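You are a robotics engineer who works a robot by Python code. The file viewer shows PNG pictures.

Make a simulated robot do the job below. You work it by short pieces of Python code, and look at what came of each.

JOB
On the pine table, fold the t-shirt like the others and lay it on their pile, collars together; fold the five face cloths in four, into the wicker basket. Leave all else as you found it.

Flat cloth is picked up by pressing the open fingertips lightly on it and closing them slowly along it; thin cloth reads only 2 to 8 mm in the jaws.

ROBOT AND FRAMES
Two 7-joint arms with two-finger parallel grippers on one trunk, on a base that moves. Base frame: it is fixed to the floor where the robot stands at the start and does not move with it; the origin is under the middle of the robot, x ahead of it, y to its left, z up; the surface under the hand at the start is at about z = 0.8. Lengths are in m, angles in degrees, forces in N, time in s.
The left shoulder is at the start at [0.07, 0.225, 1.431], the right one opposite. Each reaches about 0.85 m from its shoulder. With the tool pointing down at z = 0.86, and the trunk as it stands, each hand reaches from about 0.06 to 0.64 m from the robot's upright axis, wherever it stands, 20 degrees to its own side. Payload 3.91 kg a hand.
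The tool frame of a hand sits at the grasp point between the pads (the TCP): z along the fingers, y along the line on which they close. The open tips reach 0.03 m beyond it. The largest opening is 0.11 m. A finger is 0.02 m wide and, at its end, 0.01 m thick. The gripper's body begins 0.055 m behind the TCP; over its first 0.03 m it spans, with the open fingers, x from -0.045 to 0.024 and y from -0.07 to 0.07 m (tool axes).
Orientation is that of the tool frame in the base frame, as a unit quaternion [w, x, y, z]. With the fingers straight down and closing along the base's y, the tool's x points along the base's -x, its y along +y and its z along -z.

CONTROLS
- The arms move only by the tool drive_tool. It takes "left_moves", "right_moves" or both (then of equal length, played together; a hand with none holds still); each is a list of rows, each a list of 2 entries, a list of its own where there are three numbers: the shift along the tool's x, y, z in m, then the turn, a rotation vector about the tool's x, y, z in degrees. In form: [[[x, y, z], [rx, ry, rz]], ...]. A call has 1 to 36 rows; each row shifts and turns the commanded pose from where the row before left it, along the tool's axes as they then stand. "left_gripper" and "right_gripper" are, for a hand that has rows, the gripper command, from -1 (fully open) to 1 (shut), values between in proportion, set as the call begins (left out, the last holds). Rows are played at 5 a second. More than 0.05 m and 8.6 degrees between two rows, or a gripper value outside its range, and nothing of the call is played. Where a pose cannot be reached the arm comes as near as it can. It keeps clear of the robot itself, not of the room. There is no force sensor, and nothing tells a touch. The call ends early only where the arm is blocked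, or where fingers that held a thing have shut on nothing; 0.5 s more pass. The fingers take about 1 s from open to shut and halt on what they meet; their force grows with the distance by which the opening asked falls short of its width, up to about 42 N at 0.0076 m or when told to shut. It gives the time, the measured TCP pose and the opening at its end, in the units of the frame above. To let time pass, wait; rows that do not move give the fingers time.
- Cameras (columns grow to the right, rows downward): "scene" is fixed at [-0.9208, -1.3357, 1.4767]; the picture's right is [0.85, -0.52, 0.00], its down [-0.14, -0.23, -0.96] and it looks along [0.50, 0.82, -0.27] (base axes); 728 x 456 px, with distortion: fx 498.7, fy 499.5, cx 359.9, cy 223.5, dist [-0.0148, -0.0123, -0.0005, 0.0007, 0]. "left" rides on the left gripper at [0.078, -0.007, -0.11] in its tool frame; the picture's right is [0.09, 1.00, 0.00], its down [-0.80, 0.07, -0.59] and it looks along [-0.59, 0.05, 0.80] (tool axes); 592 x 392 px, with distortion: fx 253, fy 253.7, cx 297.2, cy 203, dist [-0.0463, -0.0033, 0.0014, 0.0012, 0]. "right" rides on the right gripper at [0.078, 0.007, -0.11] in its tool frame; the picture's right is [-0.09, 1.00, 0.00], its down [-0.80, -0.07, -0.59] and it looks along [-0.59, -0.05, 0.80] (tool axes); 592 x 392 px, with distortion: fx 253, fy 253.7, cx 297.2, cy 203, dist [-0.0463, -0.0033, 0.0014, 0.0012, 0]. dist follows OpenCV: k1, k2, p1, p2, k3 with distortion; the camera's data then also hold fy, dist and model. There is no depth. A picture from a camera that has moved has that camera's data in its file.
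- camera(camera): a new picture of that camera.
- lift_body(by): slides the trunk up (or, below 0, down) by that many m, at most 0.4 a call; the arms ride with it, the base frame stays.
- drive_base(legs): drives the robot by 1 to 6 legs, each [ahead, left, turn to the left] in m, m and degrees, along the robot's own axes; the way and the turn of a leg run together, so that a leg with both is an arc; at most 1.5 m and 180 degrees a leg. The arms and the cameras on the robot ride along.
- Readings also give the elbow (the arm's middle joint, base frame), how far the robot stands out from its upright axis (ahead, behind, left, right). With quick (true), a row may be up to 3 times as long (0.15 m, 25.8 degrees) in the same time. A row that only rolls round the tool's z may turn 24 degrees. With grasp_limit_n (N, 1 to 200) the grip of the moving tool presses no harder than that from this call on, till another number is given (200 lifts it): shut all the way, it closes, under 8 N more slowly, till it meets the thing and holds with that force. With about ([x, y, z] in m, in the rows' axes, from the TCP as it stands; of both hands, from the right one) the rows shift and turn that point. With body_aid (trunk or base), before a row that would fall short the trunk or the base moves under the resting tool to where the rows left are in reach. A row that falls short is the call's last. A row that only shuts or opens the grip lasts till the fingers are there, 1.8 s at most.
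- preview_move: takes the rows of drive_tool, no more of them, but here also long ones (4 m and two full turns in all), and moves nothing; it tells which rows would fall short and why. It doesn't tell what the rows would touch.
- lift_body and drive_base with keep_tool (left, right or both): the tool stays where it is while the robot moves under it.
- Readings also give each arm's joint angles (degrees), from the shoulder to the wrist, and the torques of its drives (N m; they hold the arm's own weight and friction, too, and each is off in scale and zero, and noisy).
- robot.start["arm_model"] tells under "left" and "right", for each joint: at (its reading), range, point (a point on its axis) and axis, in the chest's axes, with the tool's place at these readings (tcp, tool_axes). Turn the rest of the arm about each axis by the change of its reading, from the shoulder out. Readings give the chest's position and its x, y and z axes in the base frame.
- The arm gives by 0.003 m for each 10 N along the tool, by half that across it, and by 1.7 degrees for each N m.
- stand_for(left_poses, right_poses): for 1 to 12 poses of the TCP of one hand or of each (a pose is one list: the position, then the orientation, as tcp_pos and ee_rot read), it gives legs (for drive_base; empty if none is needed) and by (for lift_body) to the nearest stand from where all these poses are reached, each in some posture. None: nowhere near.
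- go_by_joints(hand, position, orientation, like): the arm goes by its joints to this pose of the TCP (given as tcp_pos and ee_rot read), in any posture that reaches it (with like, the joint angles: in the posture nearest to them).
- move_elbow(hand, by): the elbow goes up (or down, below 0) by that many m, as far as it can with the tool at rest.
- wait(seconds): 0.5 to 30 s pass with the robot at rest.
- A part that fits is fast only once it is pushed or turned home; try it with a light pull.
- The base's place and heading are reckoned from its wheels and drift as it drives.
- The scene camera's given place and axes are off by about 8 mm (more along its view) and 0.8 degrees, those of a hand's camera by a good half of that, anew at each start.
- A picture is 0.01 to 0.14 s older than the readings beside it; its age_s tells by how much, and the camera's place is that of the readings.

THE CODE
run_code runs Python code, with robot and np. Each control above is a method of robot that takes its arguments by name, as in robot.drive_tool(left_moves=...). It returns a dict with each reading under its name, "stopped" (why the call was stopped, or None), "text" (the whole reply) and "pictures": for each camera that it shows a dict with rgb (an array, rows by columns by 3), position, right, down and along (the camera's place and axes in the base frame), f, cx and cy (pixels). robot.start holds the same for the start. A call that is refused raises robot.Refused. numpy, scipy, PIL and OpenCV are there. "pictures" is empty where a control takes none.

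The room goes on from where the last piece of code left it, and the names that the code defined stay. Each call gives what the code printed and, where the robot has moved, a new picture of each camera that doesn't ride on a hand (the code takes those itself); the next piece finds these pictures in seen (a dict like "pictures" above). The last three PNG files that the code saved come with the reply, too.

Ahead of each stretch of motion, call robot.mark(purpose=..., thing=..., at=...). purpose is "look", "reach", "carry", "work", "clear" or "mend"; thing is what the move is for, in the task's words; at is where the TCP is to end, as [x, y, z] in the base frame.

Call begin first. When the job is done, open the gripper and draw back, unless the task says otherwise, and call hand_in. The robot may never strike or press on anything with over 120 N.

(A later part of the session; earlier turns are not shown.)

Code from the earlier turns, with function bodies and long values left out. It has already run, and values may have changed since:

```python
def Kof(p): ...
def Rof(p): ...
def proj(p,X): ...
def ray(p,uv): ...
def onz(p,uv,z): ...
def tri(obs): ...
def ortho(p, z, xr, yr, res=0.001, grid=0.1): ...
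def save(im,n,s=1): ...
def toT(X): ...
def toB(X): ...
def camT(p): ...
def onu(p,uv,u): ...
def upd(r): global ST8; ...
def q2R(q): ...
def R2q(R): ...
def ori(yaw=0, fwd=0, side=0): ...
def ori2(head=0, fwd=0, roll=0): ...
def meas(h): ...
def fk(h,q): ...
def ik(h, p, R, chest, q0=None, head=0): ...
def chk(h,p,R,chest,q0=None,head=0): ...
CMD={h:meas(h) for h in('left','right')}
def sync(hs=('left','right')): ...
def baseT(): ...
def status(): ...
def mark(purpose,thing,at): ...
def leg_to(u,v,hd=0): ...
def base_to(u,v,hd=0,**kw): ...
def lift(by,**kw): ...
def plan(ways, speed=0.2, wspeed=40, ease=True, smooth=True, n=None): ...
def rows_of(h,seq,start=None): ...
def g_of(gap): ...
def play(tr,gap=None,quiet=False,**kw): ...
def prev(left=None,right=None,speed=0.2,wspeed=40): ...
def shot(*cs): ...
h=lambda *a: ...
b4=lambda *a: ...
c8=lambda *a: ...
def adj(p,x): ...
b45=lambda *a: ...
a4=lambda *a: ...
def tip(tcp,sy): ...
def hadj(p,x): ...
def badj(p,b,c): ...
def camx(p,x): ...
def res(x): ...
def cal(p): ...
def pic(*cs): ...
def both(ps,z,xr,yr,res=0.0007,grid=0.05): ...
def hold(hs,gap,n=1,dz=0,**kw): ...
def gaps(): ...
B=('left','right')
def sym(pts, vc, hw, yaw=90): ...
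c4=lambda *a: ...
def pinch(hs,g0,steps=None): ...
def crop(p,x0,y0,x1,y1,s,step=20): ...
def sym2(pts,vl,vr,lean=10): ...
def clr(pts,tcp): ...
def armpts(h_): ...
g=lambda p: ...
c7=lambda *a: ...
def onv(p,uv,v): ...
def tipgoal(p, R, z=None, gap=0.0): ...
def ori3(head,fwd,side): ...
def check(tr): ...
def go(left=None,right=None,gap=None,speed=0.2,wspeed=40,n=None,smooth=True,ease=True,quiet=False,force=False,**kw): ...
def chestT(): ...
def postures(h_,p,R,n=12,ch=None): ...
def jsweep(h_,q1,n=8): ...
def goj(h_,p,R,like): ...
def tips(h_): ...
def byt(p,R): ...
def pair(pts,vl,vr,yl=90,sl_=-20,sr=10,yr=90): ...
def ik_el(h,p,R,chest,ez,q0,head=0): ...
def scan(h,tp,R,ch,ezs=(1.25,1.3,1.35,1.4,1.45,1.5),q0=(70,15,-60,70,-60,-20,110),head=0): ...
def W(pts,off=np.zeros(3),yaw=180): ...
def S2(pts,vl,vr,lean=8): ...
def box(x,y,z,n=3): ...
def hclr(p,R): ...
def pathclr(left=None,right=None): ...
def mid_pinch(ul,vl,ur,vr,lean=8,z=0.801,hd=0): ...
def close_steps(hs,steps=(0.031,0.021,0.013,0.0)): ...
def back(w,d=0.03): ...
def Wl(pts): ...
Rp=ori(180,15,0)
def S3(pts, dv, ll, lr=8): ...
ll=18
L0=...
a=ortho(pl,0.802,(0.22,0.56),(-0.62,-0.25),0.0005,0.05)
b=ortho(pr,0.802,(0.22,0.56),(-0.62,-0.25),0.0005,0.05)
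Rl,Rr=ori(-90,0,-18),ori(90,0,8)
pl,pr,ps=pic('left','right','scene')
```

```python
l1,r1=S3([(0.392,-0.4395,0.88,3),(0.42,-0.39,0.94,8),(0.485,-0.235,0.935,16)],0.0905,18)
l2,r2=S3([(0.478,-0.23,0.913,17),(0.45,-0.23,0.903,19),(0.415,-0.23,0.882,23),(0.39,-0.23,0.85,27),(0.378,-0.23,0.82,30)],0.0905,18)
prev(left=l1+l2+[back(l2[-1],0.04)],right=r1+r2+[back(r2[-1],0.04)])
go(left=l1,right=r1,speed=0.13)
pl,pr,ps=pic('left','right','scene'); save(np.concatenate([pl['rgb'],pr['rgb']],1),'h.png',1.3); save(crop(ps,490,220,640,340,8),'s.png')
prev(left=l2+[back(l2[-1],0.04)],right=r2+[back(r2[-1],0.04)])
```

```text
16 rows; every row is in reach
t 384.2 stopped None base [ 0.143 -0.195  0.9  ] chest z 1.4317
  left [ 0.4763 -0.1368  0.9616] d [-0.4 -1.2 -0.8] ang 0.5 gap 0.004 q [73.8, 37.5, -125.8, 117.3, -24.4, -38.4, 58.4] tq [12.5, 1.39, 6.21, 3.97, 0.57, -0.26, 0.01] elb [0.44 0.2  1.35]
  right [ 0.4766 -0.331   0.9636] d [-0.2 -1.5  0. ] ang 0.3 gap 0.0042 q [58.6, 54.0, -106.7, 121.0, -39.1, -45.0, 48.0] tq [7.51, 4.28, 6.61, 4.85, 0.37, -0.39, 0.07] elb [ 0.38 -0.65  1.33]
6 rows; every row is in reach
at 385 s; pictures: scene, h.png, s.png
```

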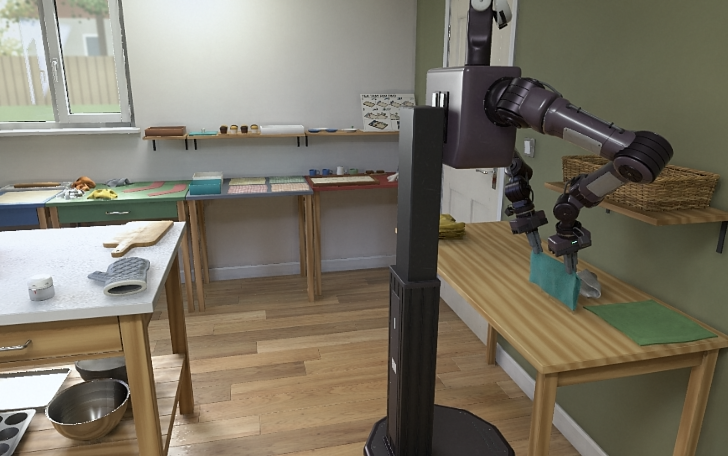

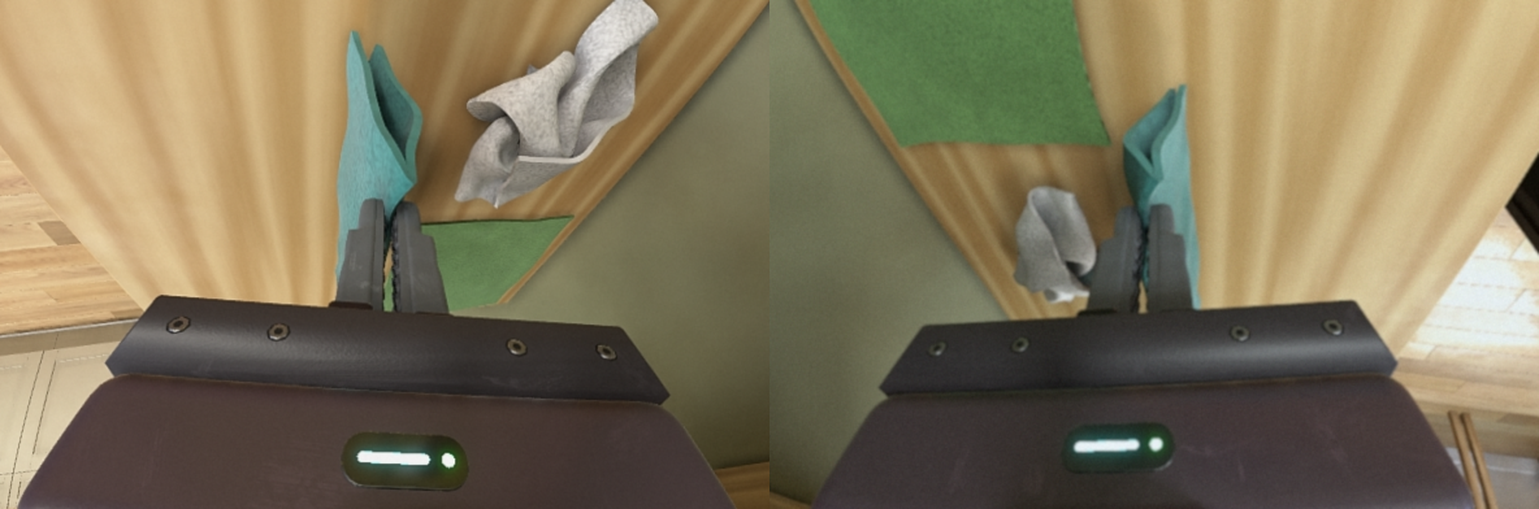

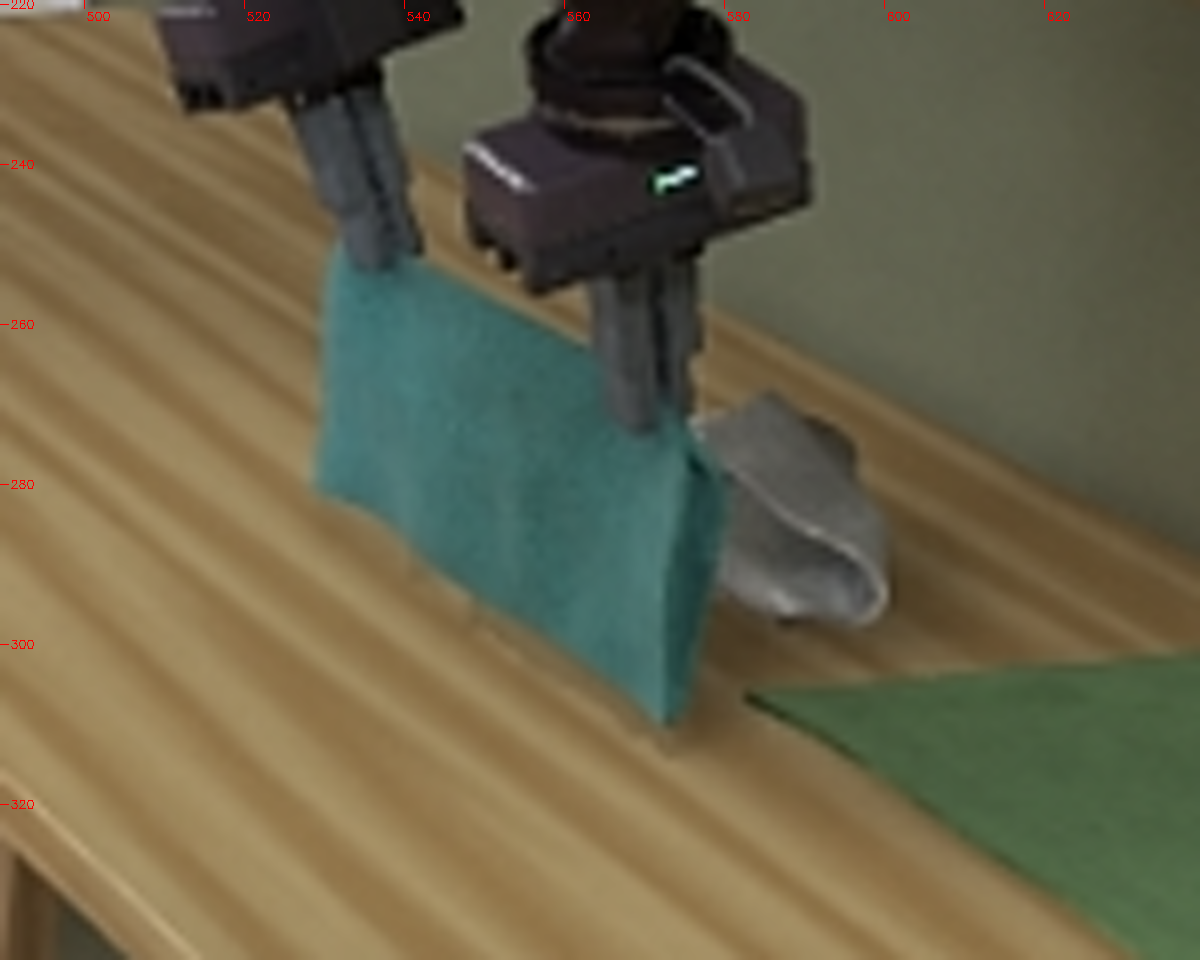

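```python
go(left=l2,right=r2,speed=0.1,quiet=True)
mark('clear','teal face cloth',(0.35,-0.23,0.88))
hold(B,0.026)
go(left=[back(CMD['left'],0.04)],right=[back(CMD['right'],0.04)],speed=0.1,quiet=True)
l1=[byt((0.375,-0.08,0.89),ori(-90,22,-15)),byt((0.40,-0.02,0.91),ori(-90,15,-10))]
r1=[byt((0.385,-0.29,0.90),ori(125,20,6)),byt((0.425,-0.23,0.875),ori(180,15,0))]
mark('reach','teal face cloth',(0.42,-0.23,0.835))
go(left=l1,right=r1,gap={'right':0.058},speed=0.2)
pr,ps=pic('right','scene')
save(ortho(pr,0.805,(0.30,0.56),(-0.42,-0.05),0.0005,0.05),'o.png',1.5); save(crop(ps,470,230,640,340,8),'s.png')
```

```text
t 393.5 stopped None base [ 0.143 -0.195  0.9  ] chest z 1.432
  left [ 0.3917 -0.0161  0.9385] d [-0.5 -1.1 -0. ] ang 0.2 gap 0.026 q [42.0, 67.9, -107.9, 126.2, -12.5, -45.4, 19.1] tq [6.66, 4.75, 4.47, 6.43, 0.54, 0.03, 0.04] elb [0.29 0.3  1.33]
  right [ 0.4173 -0.2308  0.9039] d [ 0.1 -0.8 -0.1] ang 0.3 gap 0.0581 q [27.5, 30.8, -85.1, 106.0, -47.8, -69.9, -47.5] tq [5.5, -0.08, 5.25, 7.78, 0.31, -0.13, 0.02] elb [ 0.34 -0.55  1.2 ]
at 394 s; pictures: scene, o.png, s.png
```

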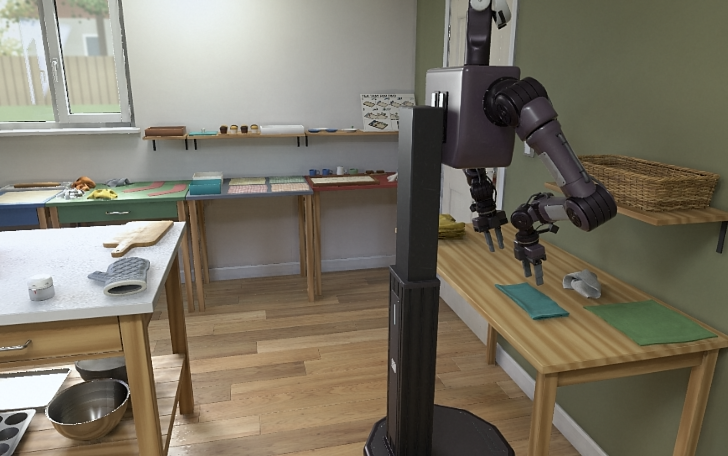

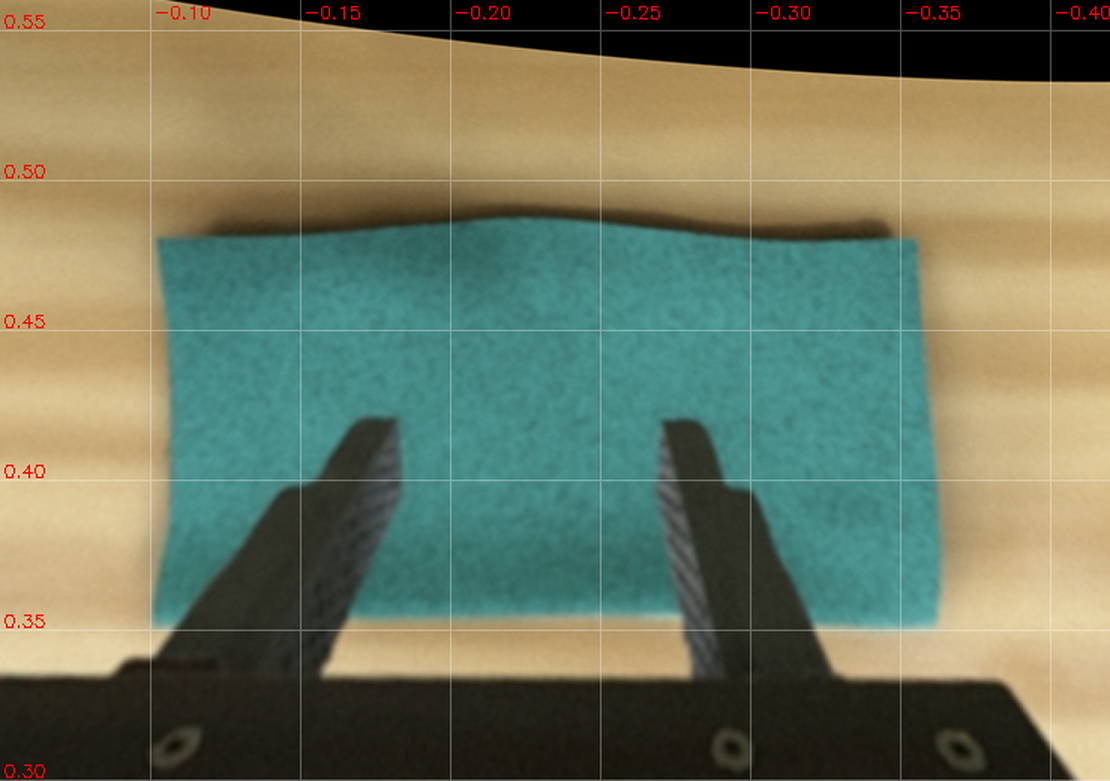

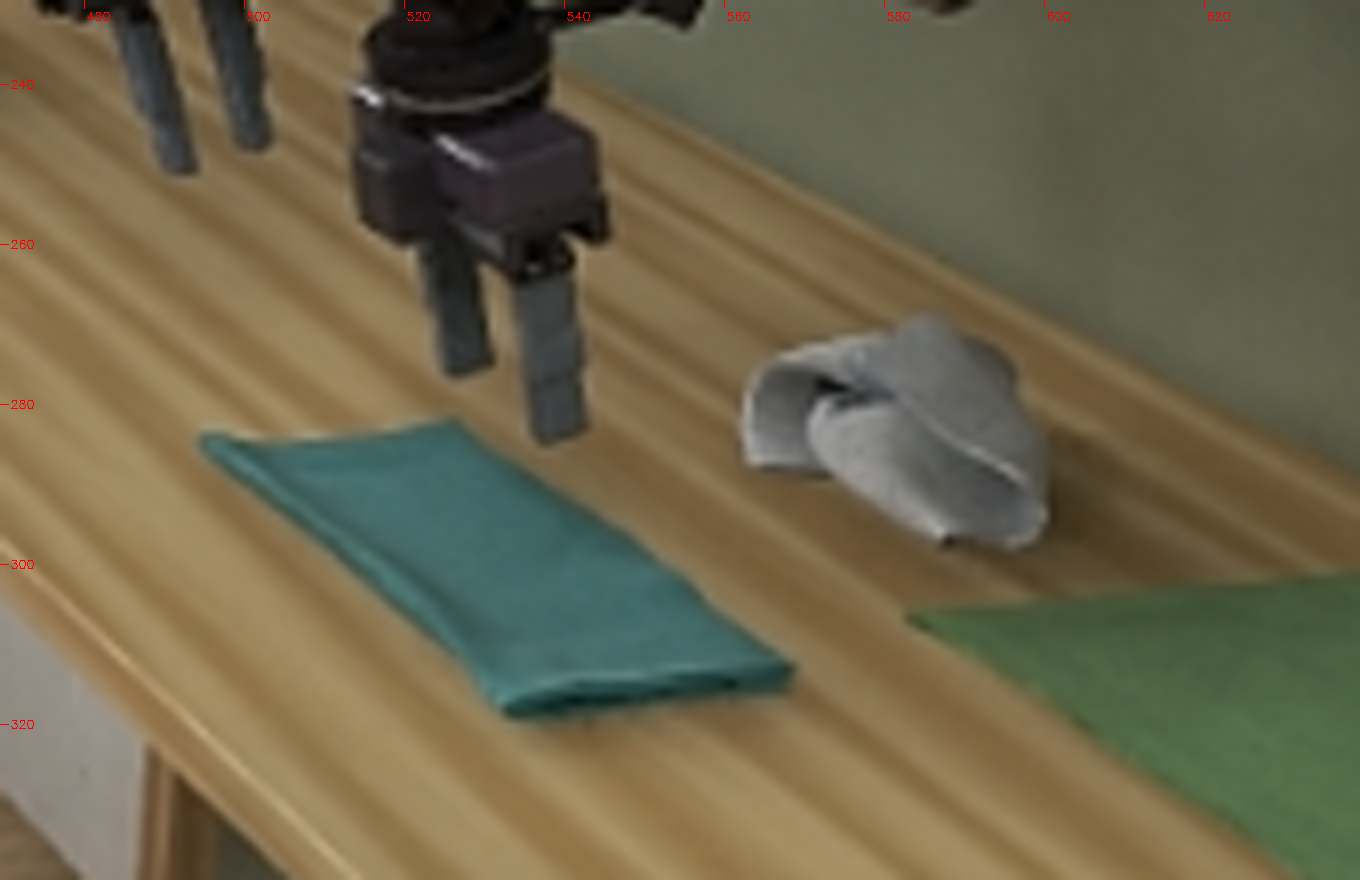

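```python
pg=tipgoal((0.424,-0.2315),Rp,0.8028,0.058)
go(right=[(pg,Rp)],speed=0.1)
mark('work','teal face cloth',pg)
close_steps(['right'],(0.046,0.034,0.022,0.014,0.0))
pr=pic('right'); save(pr['rgb'],'r.png',2)
ra=W([((0.424,-0.23,0.90),15,3),((0.445,-0.19,0.98),15,15),((0.47,-0.14,1.15),15,16),((0.505,-0.11,1.37),20,19)])
prev(right=ra); pathclr(right=ra)
```

```text
t 394.8 stopped None base [ 0.143 -0.195  0.9  ] chest z 1.4322
  left [ 0.3911 -0.0164  0.9383] d [-1.1 -1.4 -0.2] ang 0.2 gap 0.026 q [42.0, 67.8, -107.9, 126.1, -12.5, -45.4, 19.1] tq [6.37, 4.63, 4.54, 5.96, 0.52, 0.18, 0.04] elb [0.29 0.3  1.33]
  right [ 0.4168 -0.2313  0.8371] d [0.5 0.2 2.7] ang 0.3 gap 0.0581 q [33.8, 26.9, -100.5, 94.0, -29.1, -61.2, -53.4] tq [5.02, -0.26, 4.2, 4.52, 0.14, 0.22, 0.06] elb [ 0.37 -0.54  1.2 ]
STOPPED t: 398.2
left_tcp_pos: [0.3661, -0.141, 0.9383]
left_ee_rot: [0.157, 0.797, 0.584, 0.005]
left_finger_gap: 0.026
left_joint angles: [42.0, 67.8, -107.8, 126.2, -12.5, -45.4, 19.2]
left_joint torques: [6.28, 5.55, 4.08, 6.49, 0.67, 0.07, -0.03]
left_elbow: [0.373, 0.192, 1.331]
right_tcp_pos: [0.3209, -0.3519, 0.8384]
right_ee_rot: [0.02, 0.978, -0.162, 0.131]
right_finger_gap: 0.0134
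right_joint angles: [33.7, 27.0, -100.5, 94.4, -29.2, -61.6, -53.3]
right_joint torques: [5.2, -0.73, 4.48, 5.65, 0.13, -0.02, 0.03]
right_elbow: [0.178, -0.627, 1.2]
right joints allow a turn about the tool's z of: [260.0, -180.0]
trunk travel left (down, up): [-0.927, 0.013]
robot x, y, heading: [0.0731, -0.2302, -17.8]
stands out: [0.34, 0.26, 0.57, 0.41]
chest position: [0.0777, -0.2318, 1.4319]
chest axes: [[0.9512, -0.3084, -0.0022], [0.3084, 0.9512, -0.0009], [0.0024, 0.0002, 1.0]]
stopped in row 1 (right hand): the held thing left the tool; the commanded pose is now the measured one
t 398.2 stopped stopped in row 1 (right hand): the held thing left the tool; the commanded pose is now the measured one base [ 0.143 -0.195  0.9  ] chest z 1.4319
  left [ 0.392  -0.0162  0.9383] d [-0.3 -1.2 -0.2] ang 0.2 gap 0.026 q [42.0, 67.8, -107.8, 126.2, -12.5, -45.4, 19.2] tq [6.28, 5.55, 4.08, 6.49, 0.67, 0.07, -0.03] elb [0.29 0.3  1.33]
  right [ 0.4168 -0.2304  0.8384] d [0.5 1.1 4. ] ang 0.3 gap 0.0134 q [33.7, 27.0, -100.5, 94.4, -29.2, -61.6, -53.3] tq [5.2, -0.73, 4.48, 5.65, 0.13, -0.02, 0.03] elb [ 0.37 -0.54  1.2 ]
Traceback (most recent call last):
  File "code130", line 4, in <module>
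    close_steps(['right'],(0.046,0.034,0.022,0.014,0.0))
    ~~~~~~~~~~~^^^^^^^^^^^^^^^^^^^^^^^^^^^^^^^^^^^^^^^^^
  File "code110", line 6, in close_steps
    for g in steps: hold(hs,g)
                    ~~~~^^^^^^
  File "code16", line 4, in hold
    return play(tr,gap,True,**kw)
  File "code6", line 68, in play
    print('STOPPED',r['text']); status(); sync(tr.keys()); raise RuntimeError('stopped')
                                                           ^^^^^^^^^^^^^^^^^^^^^^^^^^^^^
RuntimeError: stopped
at 398 s; pictures: scene
```

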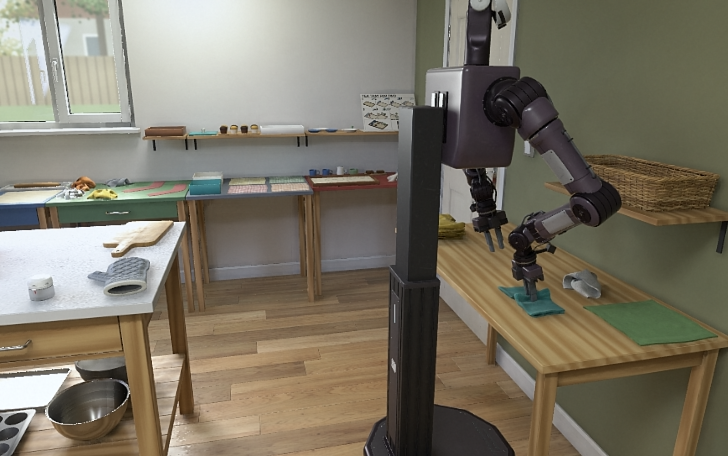

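```python
pr,ps=pic('right','scene'); save(pr['rgb'],'r.png',2); save(crop(ps,480,260,590,335,10),'s.png')
```

```text
at 398 s; pictures: r.png, s.png
```

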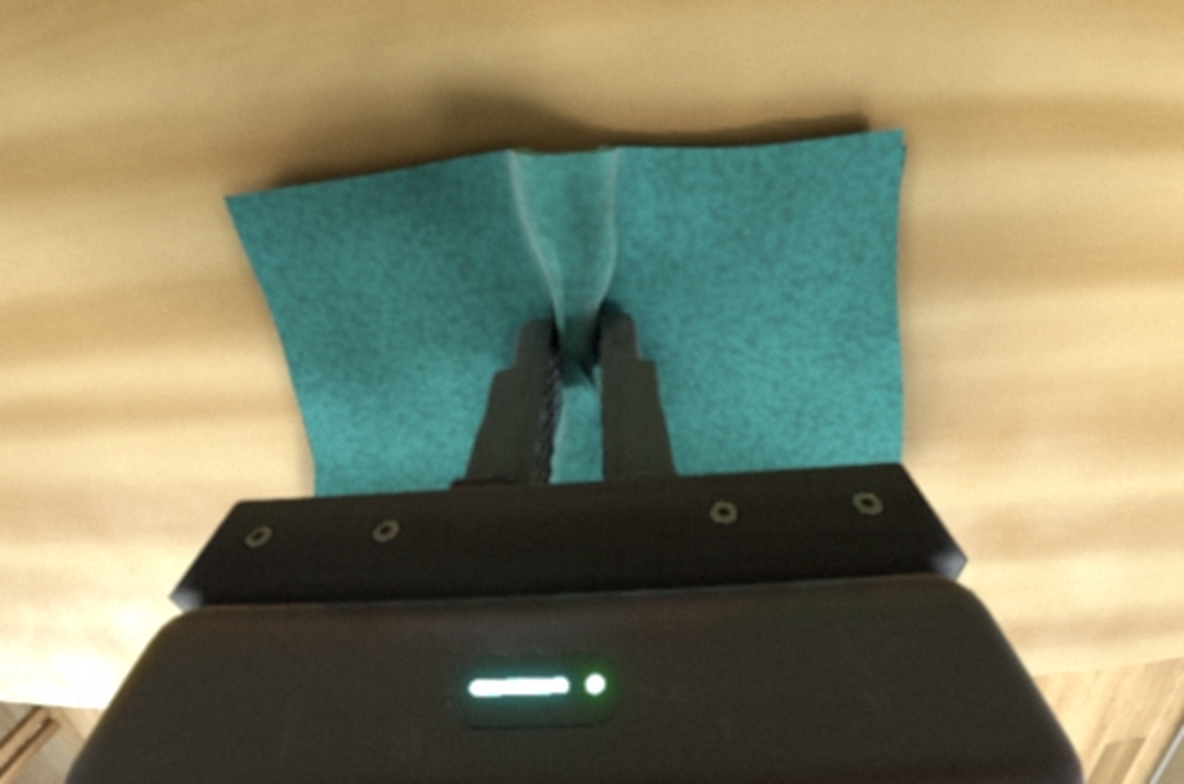

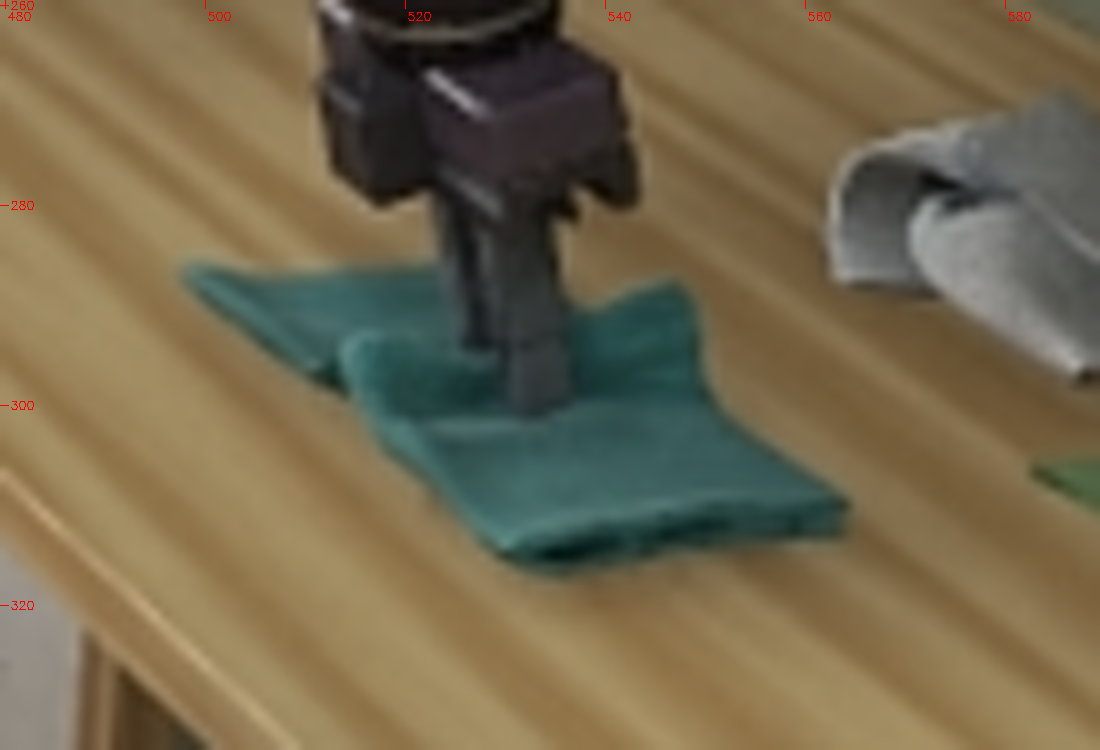

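```python
hold(['right'],0.0); print(gaps()); status()
ra=W([((0.424,-0.23,0.89),15,3),((0.445,-0.20,0.98),15,15),((0.47,-0.17,1.15),15,16),((0.505,-0.14,1.37),20,19)])
prev(right=ra,speed=0.17); pathclr(right=ra)
```

```text
(0.026, 0.0095)
t 399.3 stopped None base [ 0.143 -0.195  0.9  ] chest z 1.432
  left [ 0.392  -0.0162  0.9383] d [-0.3 -1.2 -0.2] ang 0.2 gap 0.026 q [42.0, 67.8, -107.8, 126.1, -12.5, -45.4, 19.1] tq [6.19, 4.78, 4.19, 6.21, 0.63, 0.1, 0.01] elb [0.29 0.3  1.33]
  right [ 0.4168 -0.2303  0.8394] d [0.1 0.1 1. ] ang 0.3 gap 0.0095 q [33.8, 27.0, -100.5, 94.6, -29.1, -61.8, -53.3] tq [5.11, 0.38, 3.76, 5.53, 0.05, 0.11, 0.02] elb [ 0.37 -0.54  1.2 ]
17 rows; every row is in reach
right hand clr 0.072 at 7/16 arm clr 0.174 at 3 end q [123.  22. -76. 123. -82.  15.  23.]
at 399 s; pictures: scene
```

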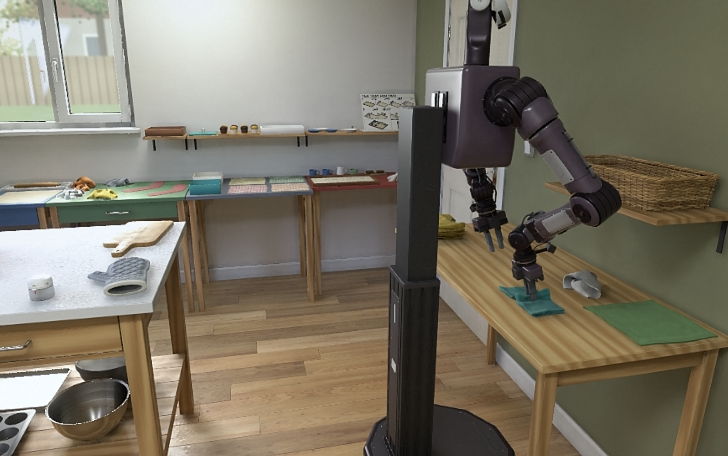

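```python
mark('carry','teal face cloth',(0.72,-0.23,1.22))
go(right=ra,speed=0.17)
rb=W([((0.60,-0.115,1.40),24,24),((0.715,-0.10,1.385),19,25)])
pathclr(right=rb)
go(right=rb,speed=0.18)
pr,ps=pic('right','scene'); save(pr['rgb'],'r.png',2); save(crop(ps,550,60,728,230,6),'s.png'); pt1=pr
```

```text
t 403.4 stopped None base [ 0.143 -0.195  0.9  ] chest z 1.4315
  left [ 0.3924 -0.0161  0.9382] d [ 0.2 -1.2 -0.3] ang 0.3 gap 0.026 q [42.6, 67.8, -108.5, 126.3, -12.4, -45.5, 19.3] tq [5.91, 5.52, 3.96, 6.52, 0.69, 0.03, -0.03] elb [0.29 0.3  1.33]
  right [ 0.4954 -0.1502  1.396 ] d [ 0.7 -1.  -0.7] ang 0.4 gap 0.0084 q [133.4, 24.1, -85.4, 124.8, -71.2, 19.8, 25.8] tq [7.71, 2.5, 7.69, -6.86, 0.38, -0.58, 0.09] elb [ 0.42 -0.52  1.63]
right hand clr 0.075 at 5/7 arm clr 0.333 at 5 end q [ 125.   13. -101.   81.  -61.   22.   -6.]
t 406.5 stopped None base [ 0.143 -0.195  0.9  ] chest z 1.4324
  left [ 0.3924 -0.0159  0.9381] d [ 0.2 -1.  -0.4] ang 0.2 gap 0.026 q [42.5, 67.8, -108.7, 126.2, -12.0, -45.6, 19.0] tq [6.32, 4.85, 4.04, 6.52, 0.7, 0.02, -0.03] elb [0.29 0.3  1.33]
  right [ 0.7057 -0.1142  1.4097] d [ 0.4 -2.2 -1. ] ang 0.2 gap 0.0084 q [124.3, 13.9, -99.7, 82.0, -61.9, 21.2, -6.0] tq [13.73, 4.49, 9.77, -5.67, 1.06, -0.23, 0.06] elb [ 0.46 -0.47  1.6 ]
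at 407 s; pictures: scene, r.png, s.png
```

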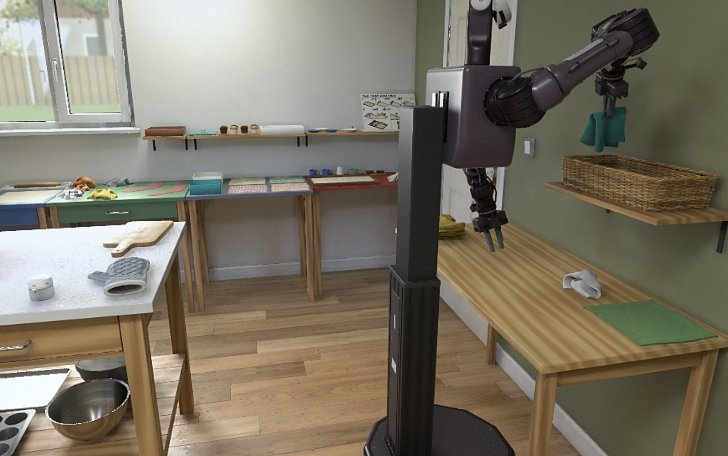

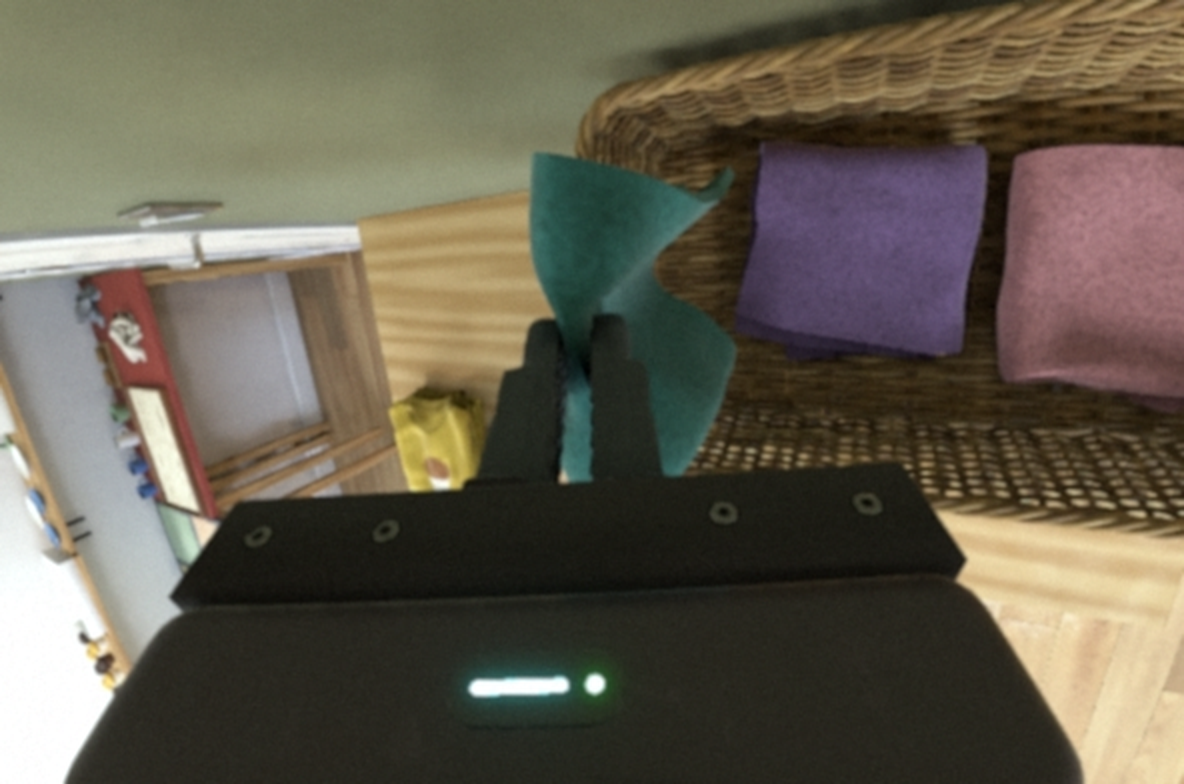

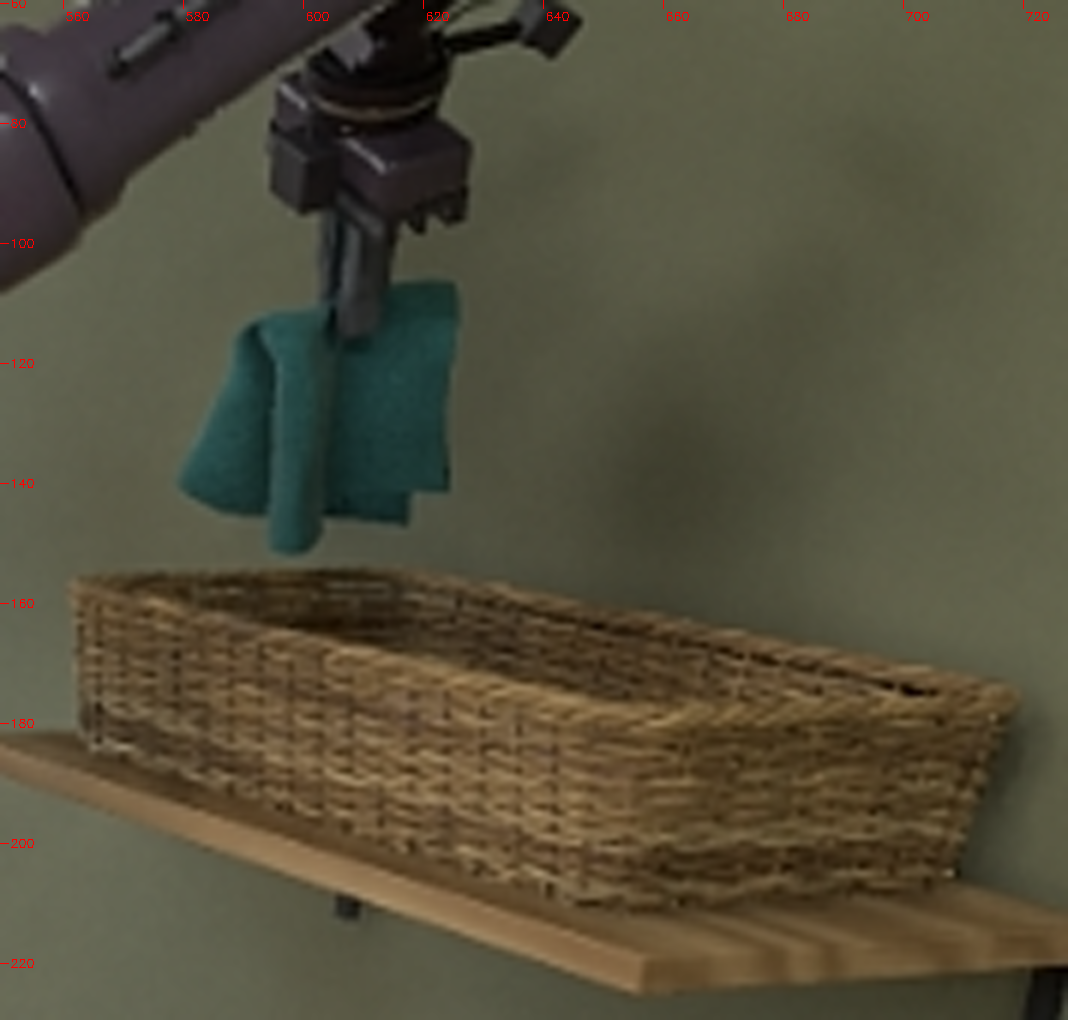

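```python
print('far right corner',tri([(pr,(731/2,172/2)),(ps,(624,141))]))
print('near right corner',tri([(pr,(733/2,355/2)),(ps,(599,151))]))
print('near left corner',[np.round(onu(ps,(579.5,140),u),3) for u in (0.65,0.665)])
print('far left corner',[np.round(onu(ps,(617.5,146.5),u),3) for u in (0.76,0.775)])
print(tips('right'))
# purple corners: left cam (after pink) and right cam now
for a,b in [((147,6),(762,143)),((470,98),(984,148)),((471,357),(961,352)),((140,315),(738,313)),((140,347),(738,331)),((248,383),(788,359))]:
    print(tri([(pl_b if 'pl_b' in globals() else pl,(a[0]/2,a[1]/2)),(pr,(b[0]/2,b[1]/2))])) if False else None
print([k for k in ('pl','pb1','pb2') if k in globals()], pl['position'])
```

```text
far right corner (array([ 0.7712, -0.1343,  1.2935]), [array([ 1. , -1.3]), array([-0.4, -0. ])])
near right corner (array([ 0.6851, -0.1279,  1.2625]), [array([ 0.8, -0.9]), array([-0.4, -0.1])])
near left corner [array([[ 0.65 , -0.071,  1.293]]), array([[ 0.665, -0.051,  1.29 ]])]
far left corner [array([[ 0.76 , -0.123,  1.274]]), array([[ 0.775, -0.105,  1.272]])]
[ 0.715 -0.1    1.385]
['pl', 'pb1', 'pb2'] [ 0.4382 -0.0305  1.0361]
at 407 s; pictures: none, as the robot has not moved
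```

```python
w1=W([((0.723,-0.093,1.32),16,25),((0.725,-0.094,1.285),15,26)])
w2=W([((0.725,-0.105,1.272),15,27),((0.725,-0.138,1.259),15,29),((0.725,-0.182,1.238),15,33)])
w3=W([((0.725,-0.207,1.215),15,37),((0.725,-0.222,1.192),15,42)])
prev(right=w1+w2+w3); pathclr(right=w1+w2+w3)
go(right=w1,speed=0.12,quiet=True)
pr=pic('right'); save(pr['rgb'],'r0.png',2)
go(right=w2,speed=0.07)
pr=pic('right'); save(pr['rgb'],'r.png',2); save(ortho(pr,1.17,(0.58,0.85),(-0.35,0.0),0.0004,0.05),'o.png')
```

```text
8 rows; every row is in reach
right hand clr 0.021 at 7/8 arm clr 0.110 at 7 end q [ 100.   45. -109.   98.  -33.   14.  -23.]
t 411.0 stopped None base [ 0.143 -0.195  0.9  ] chest z 1.4328
  left [ 0.3922 -0.0164  0.9383] d [-0.1 -1.5 -0.2] ang 0.2 gap 0.026 q [42.5, 67.7, -108.7, 126.1, -11.8, -45.5, 18.9] tq [5.8, 5.04, 4.06, 6.34, 0.59, 0.09, 0.01] elb [0.29 0.3  1.33]
  right [ 0.7168 -0.2014  1.2622] d [-0.4 -3.6 -0.1] ang 0.4 gap 0.0084 q [108.7, 33.9, -107.3, 96.0, -44.7, 13.0, -14.6] tq [13.71, -0.16, 11.24, -3.54, 1.29, 0.06, -0.05] elb [ 0.47 -0.57  1.51]
at 411 s; pictures: scene, r0.png, r.png, o.png
```

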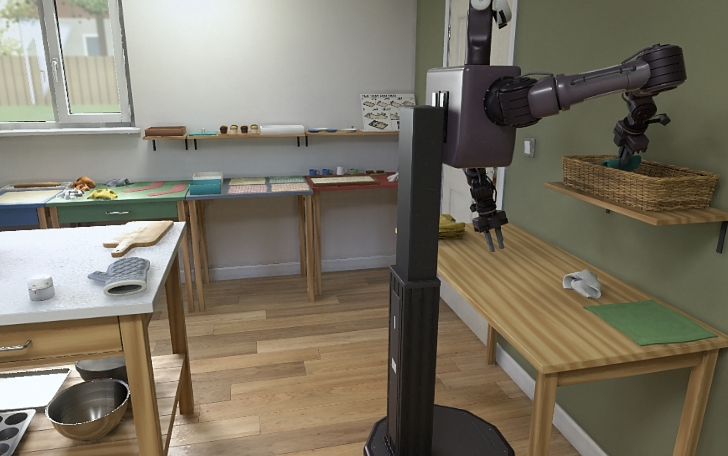

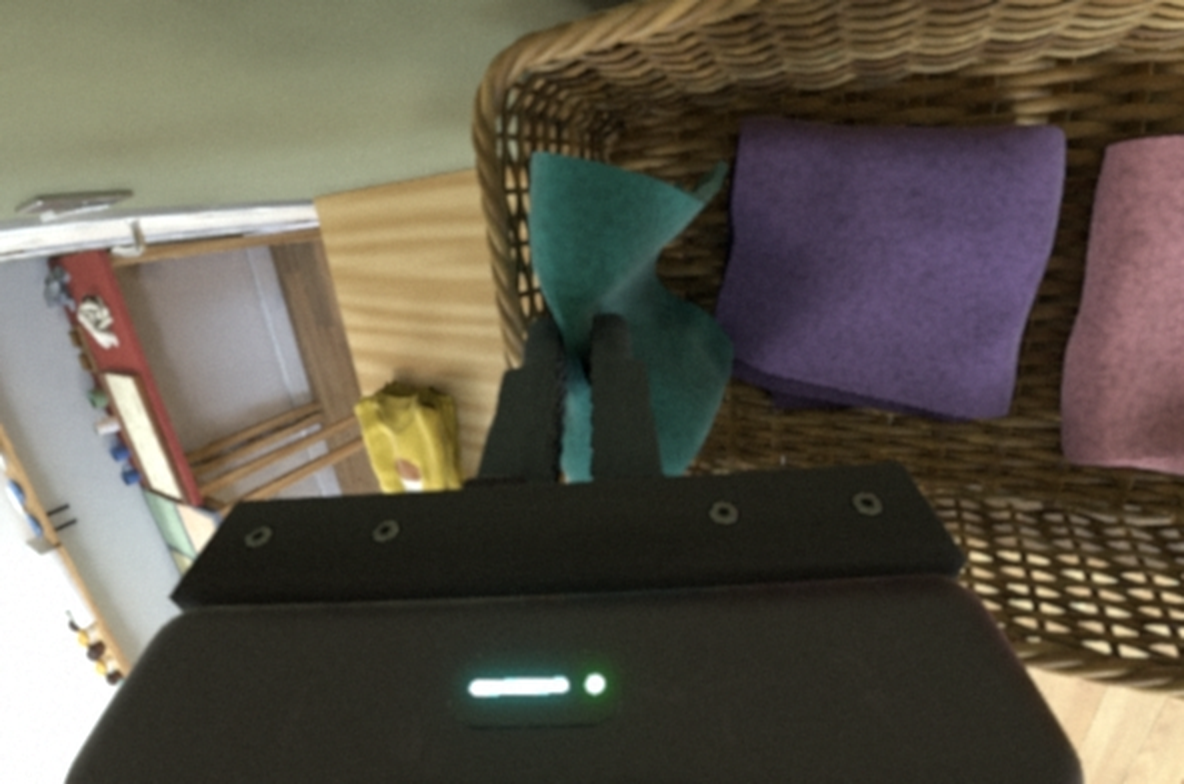

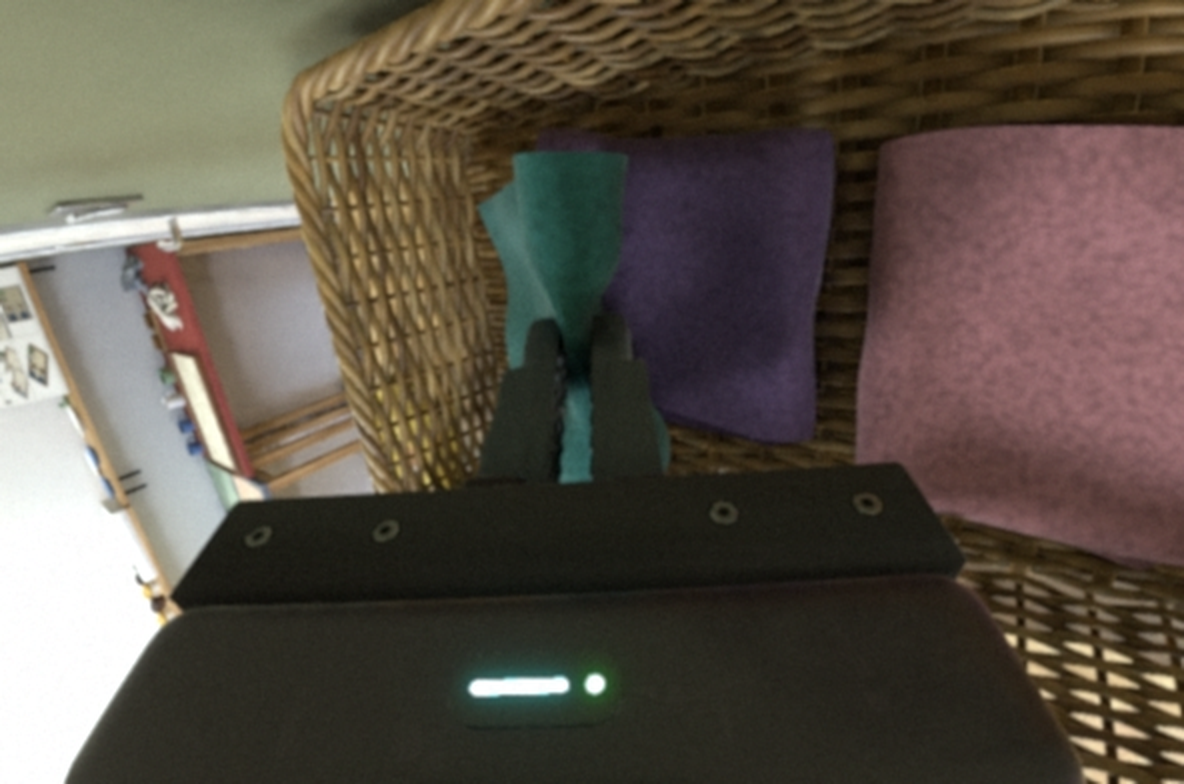

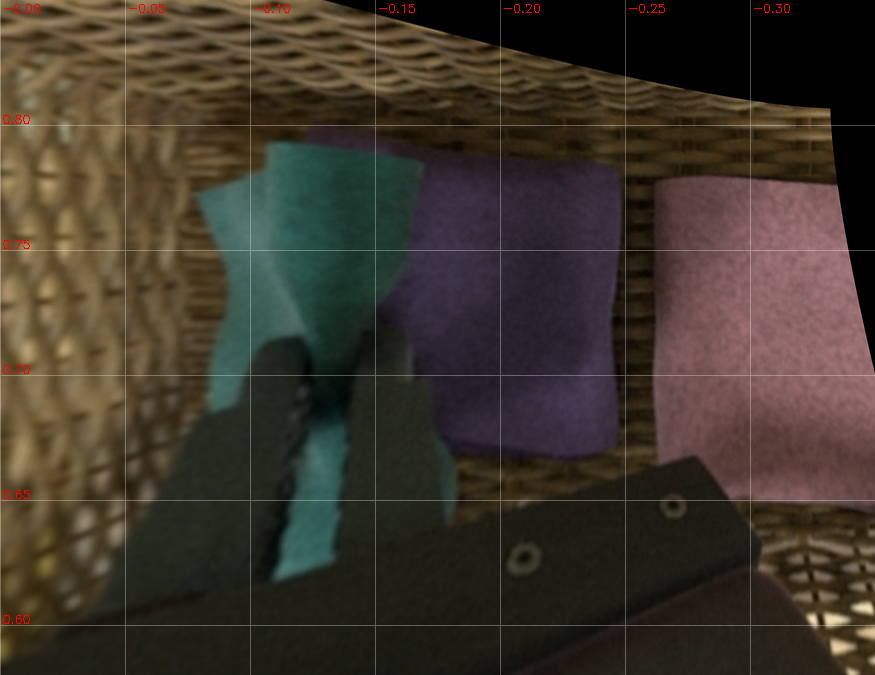

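```python
go(right=w3,speed=0.07,quiet=True)
pr=pic('right'); save(pr['rgb'],'r0.png',2)
mark('clear','teal face cloth',(0.70,-0.28,1.32))
hold(['right'],0.028)
p,R=CMD['right']; ax=R[:,2]
go(right=[(p-0.038*ax+[0,-0.008,-0.002],R),byt((0.705,-0.25,1.29),ori(180,16,28))],speed=0.1)
pr=pic('right'); save(pr['rgb'],'r.png',2); save(ortho(pr,1.18,(0.58,0.85),(-0.42,0.0),0.0004,0.05),'o.png'); pt2=pr
```

```text
t 416.0 stopped None base [ 0.143 -0.195  0.9  ] chest z 1.4324
  left [ 0.3922 -0.0167  0.9383] d [-0.1 -1.8 -0.2] ang 0.2 gap 0.026 q [42.5, 67.8, -108.7, 126.2, -12.0, -45.5, 19.0] tq [6.13, 5.31, 4.04, 6.48, 0.7, 0.07, -0.01] elb [0.29 0.3  1.33]
  right [ 0.696  -0.2659  1.3155] d [-0.7 -2.4  0. ] ang 0.3 gap 0.0284 q [117.9, 42.8, -106.6, 102.8, -54.5, 17.1, -16.9] tq [11.84, -1.3, 10.58, -3.63, 1.25, -0.11, 0.06] elb [ 0.43 -0.61  1.54]
at 416 s; pictures: scene, r0.png, r.png, o.png
```

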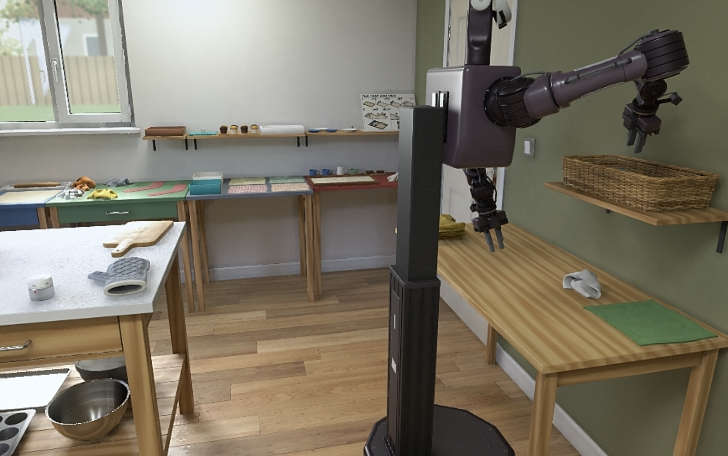

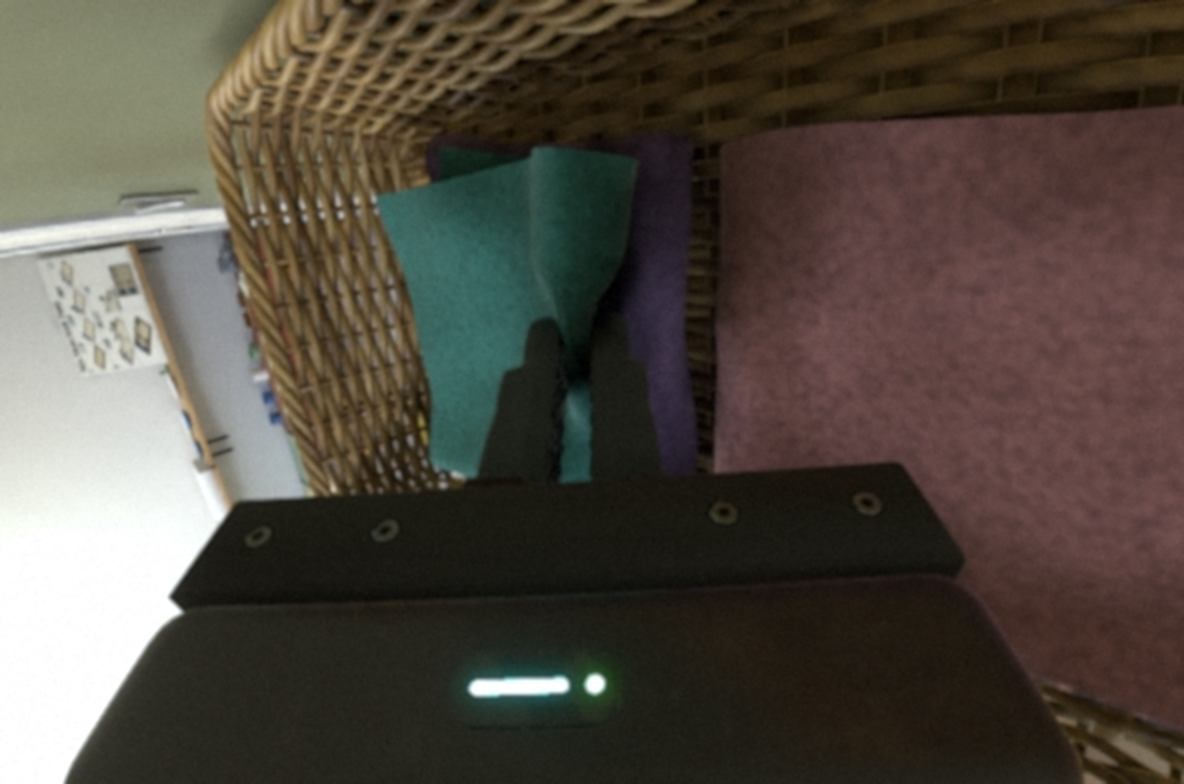

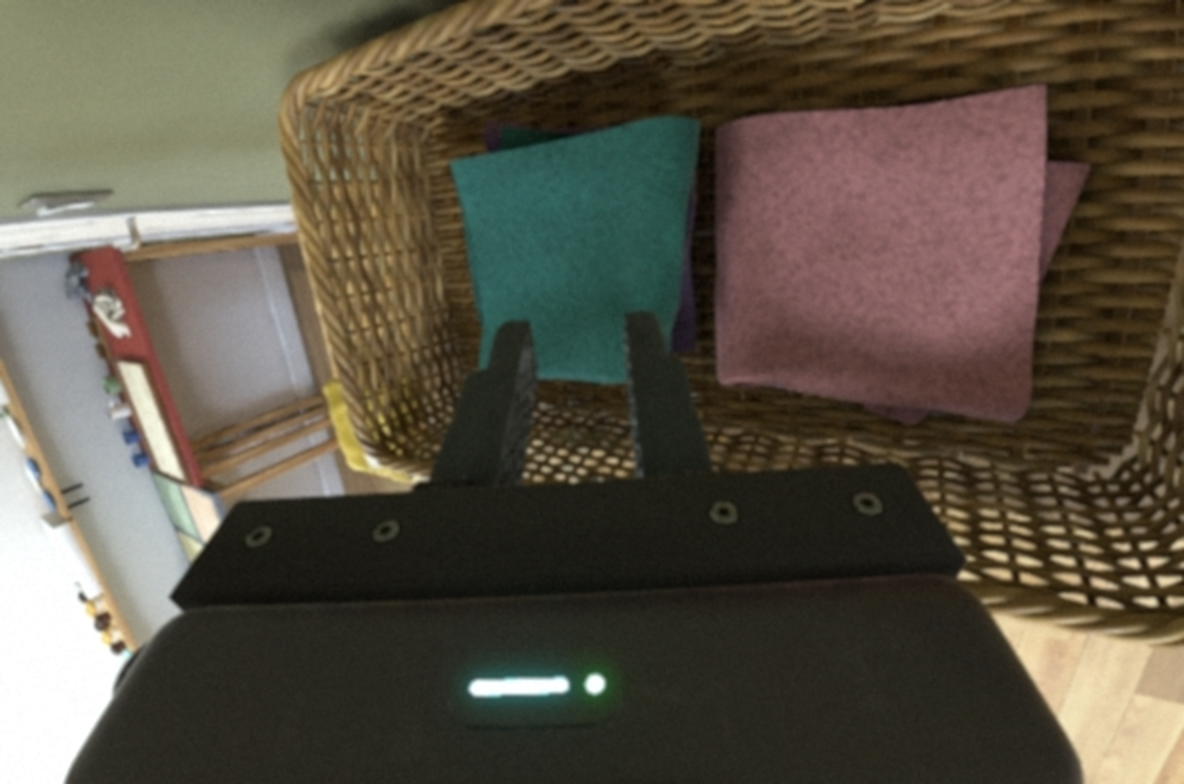

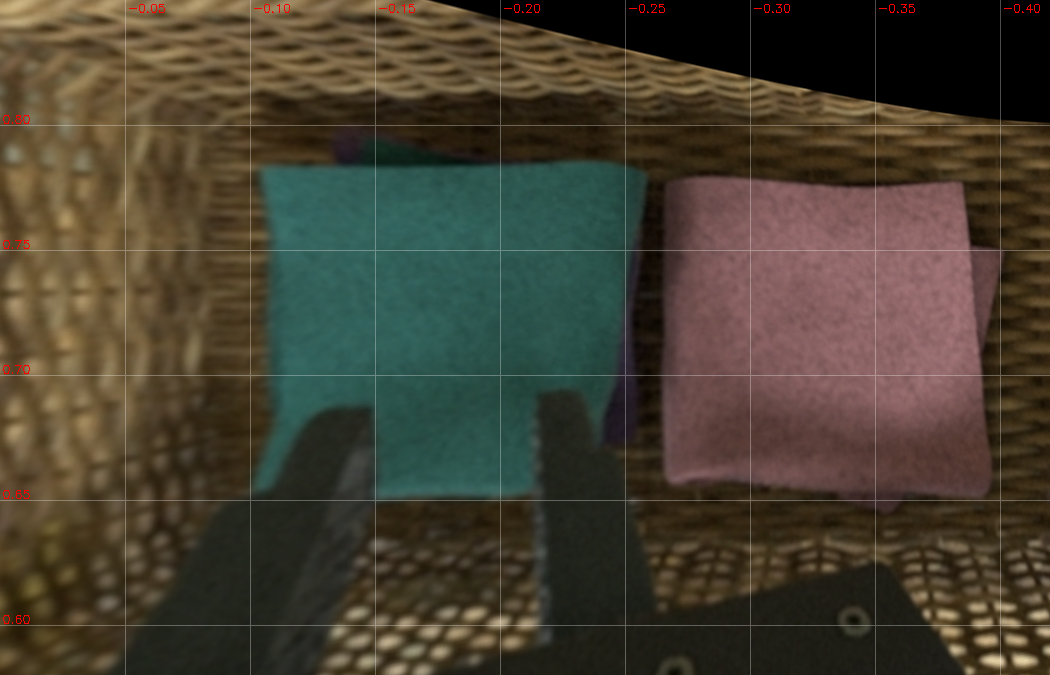

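```python
rg=W([((0.58,-0.245,1.305),12,18),((0.475,-0.25,1.21),10,8),((0.475,-0.35,1.02),14,4),((0.52,-0.43,0.885),25,0),((0.55,-0.44,0.86),28,0)])
dr=[(tipgoal((u,-0.44),ori(180,f,0),0.8005,0.11),ori(180,f,0)) for u,f in((0.577,28),(0.45,18),(0.30,5))]
prev(right=rg); prev(right=rg+dr); pathclr(right=rg+dr)
```

```text
19 rows; every row is in reach
29 rows; every row is in reach
right hand clr 0.047 at 15/29 arm clr 0.118 at 20 end q [  55.   50. -145.  109.   -3.  -44.  -56.]
at 416 s; pictures: scene
```

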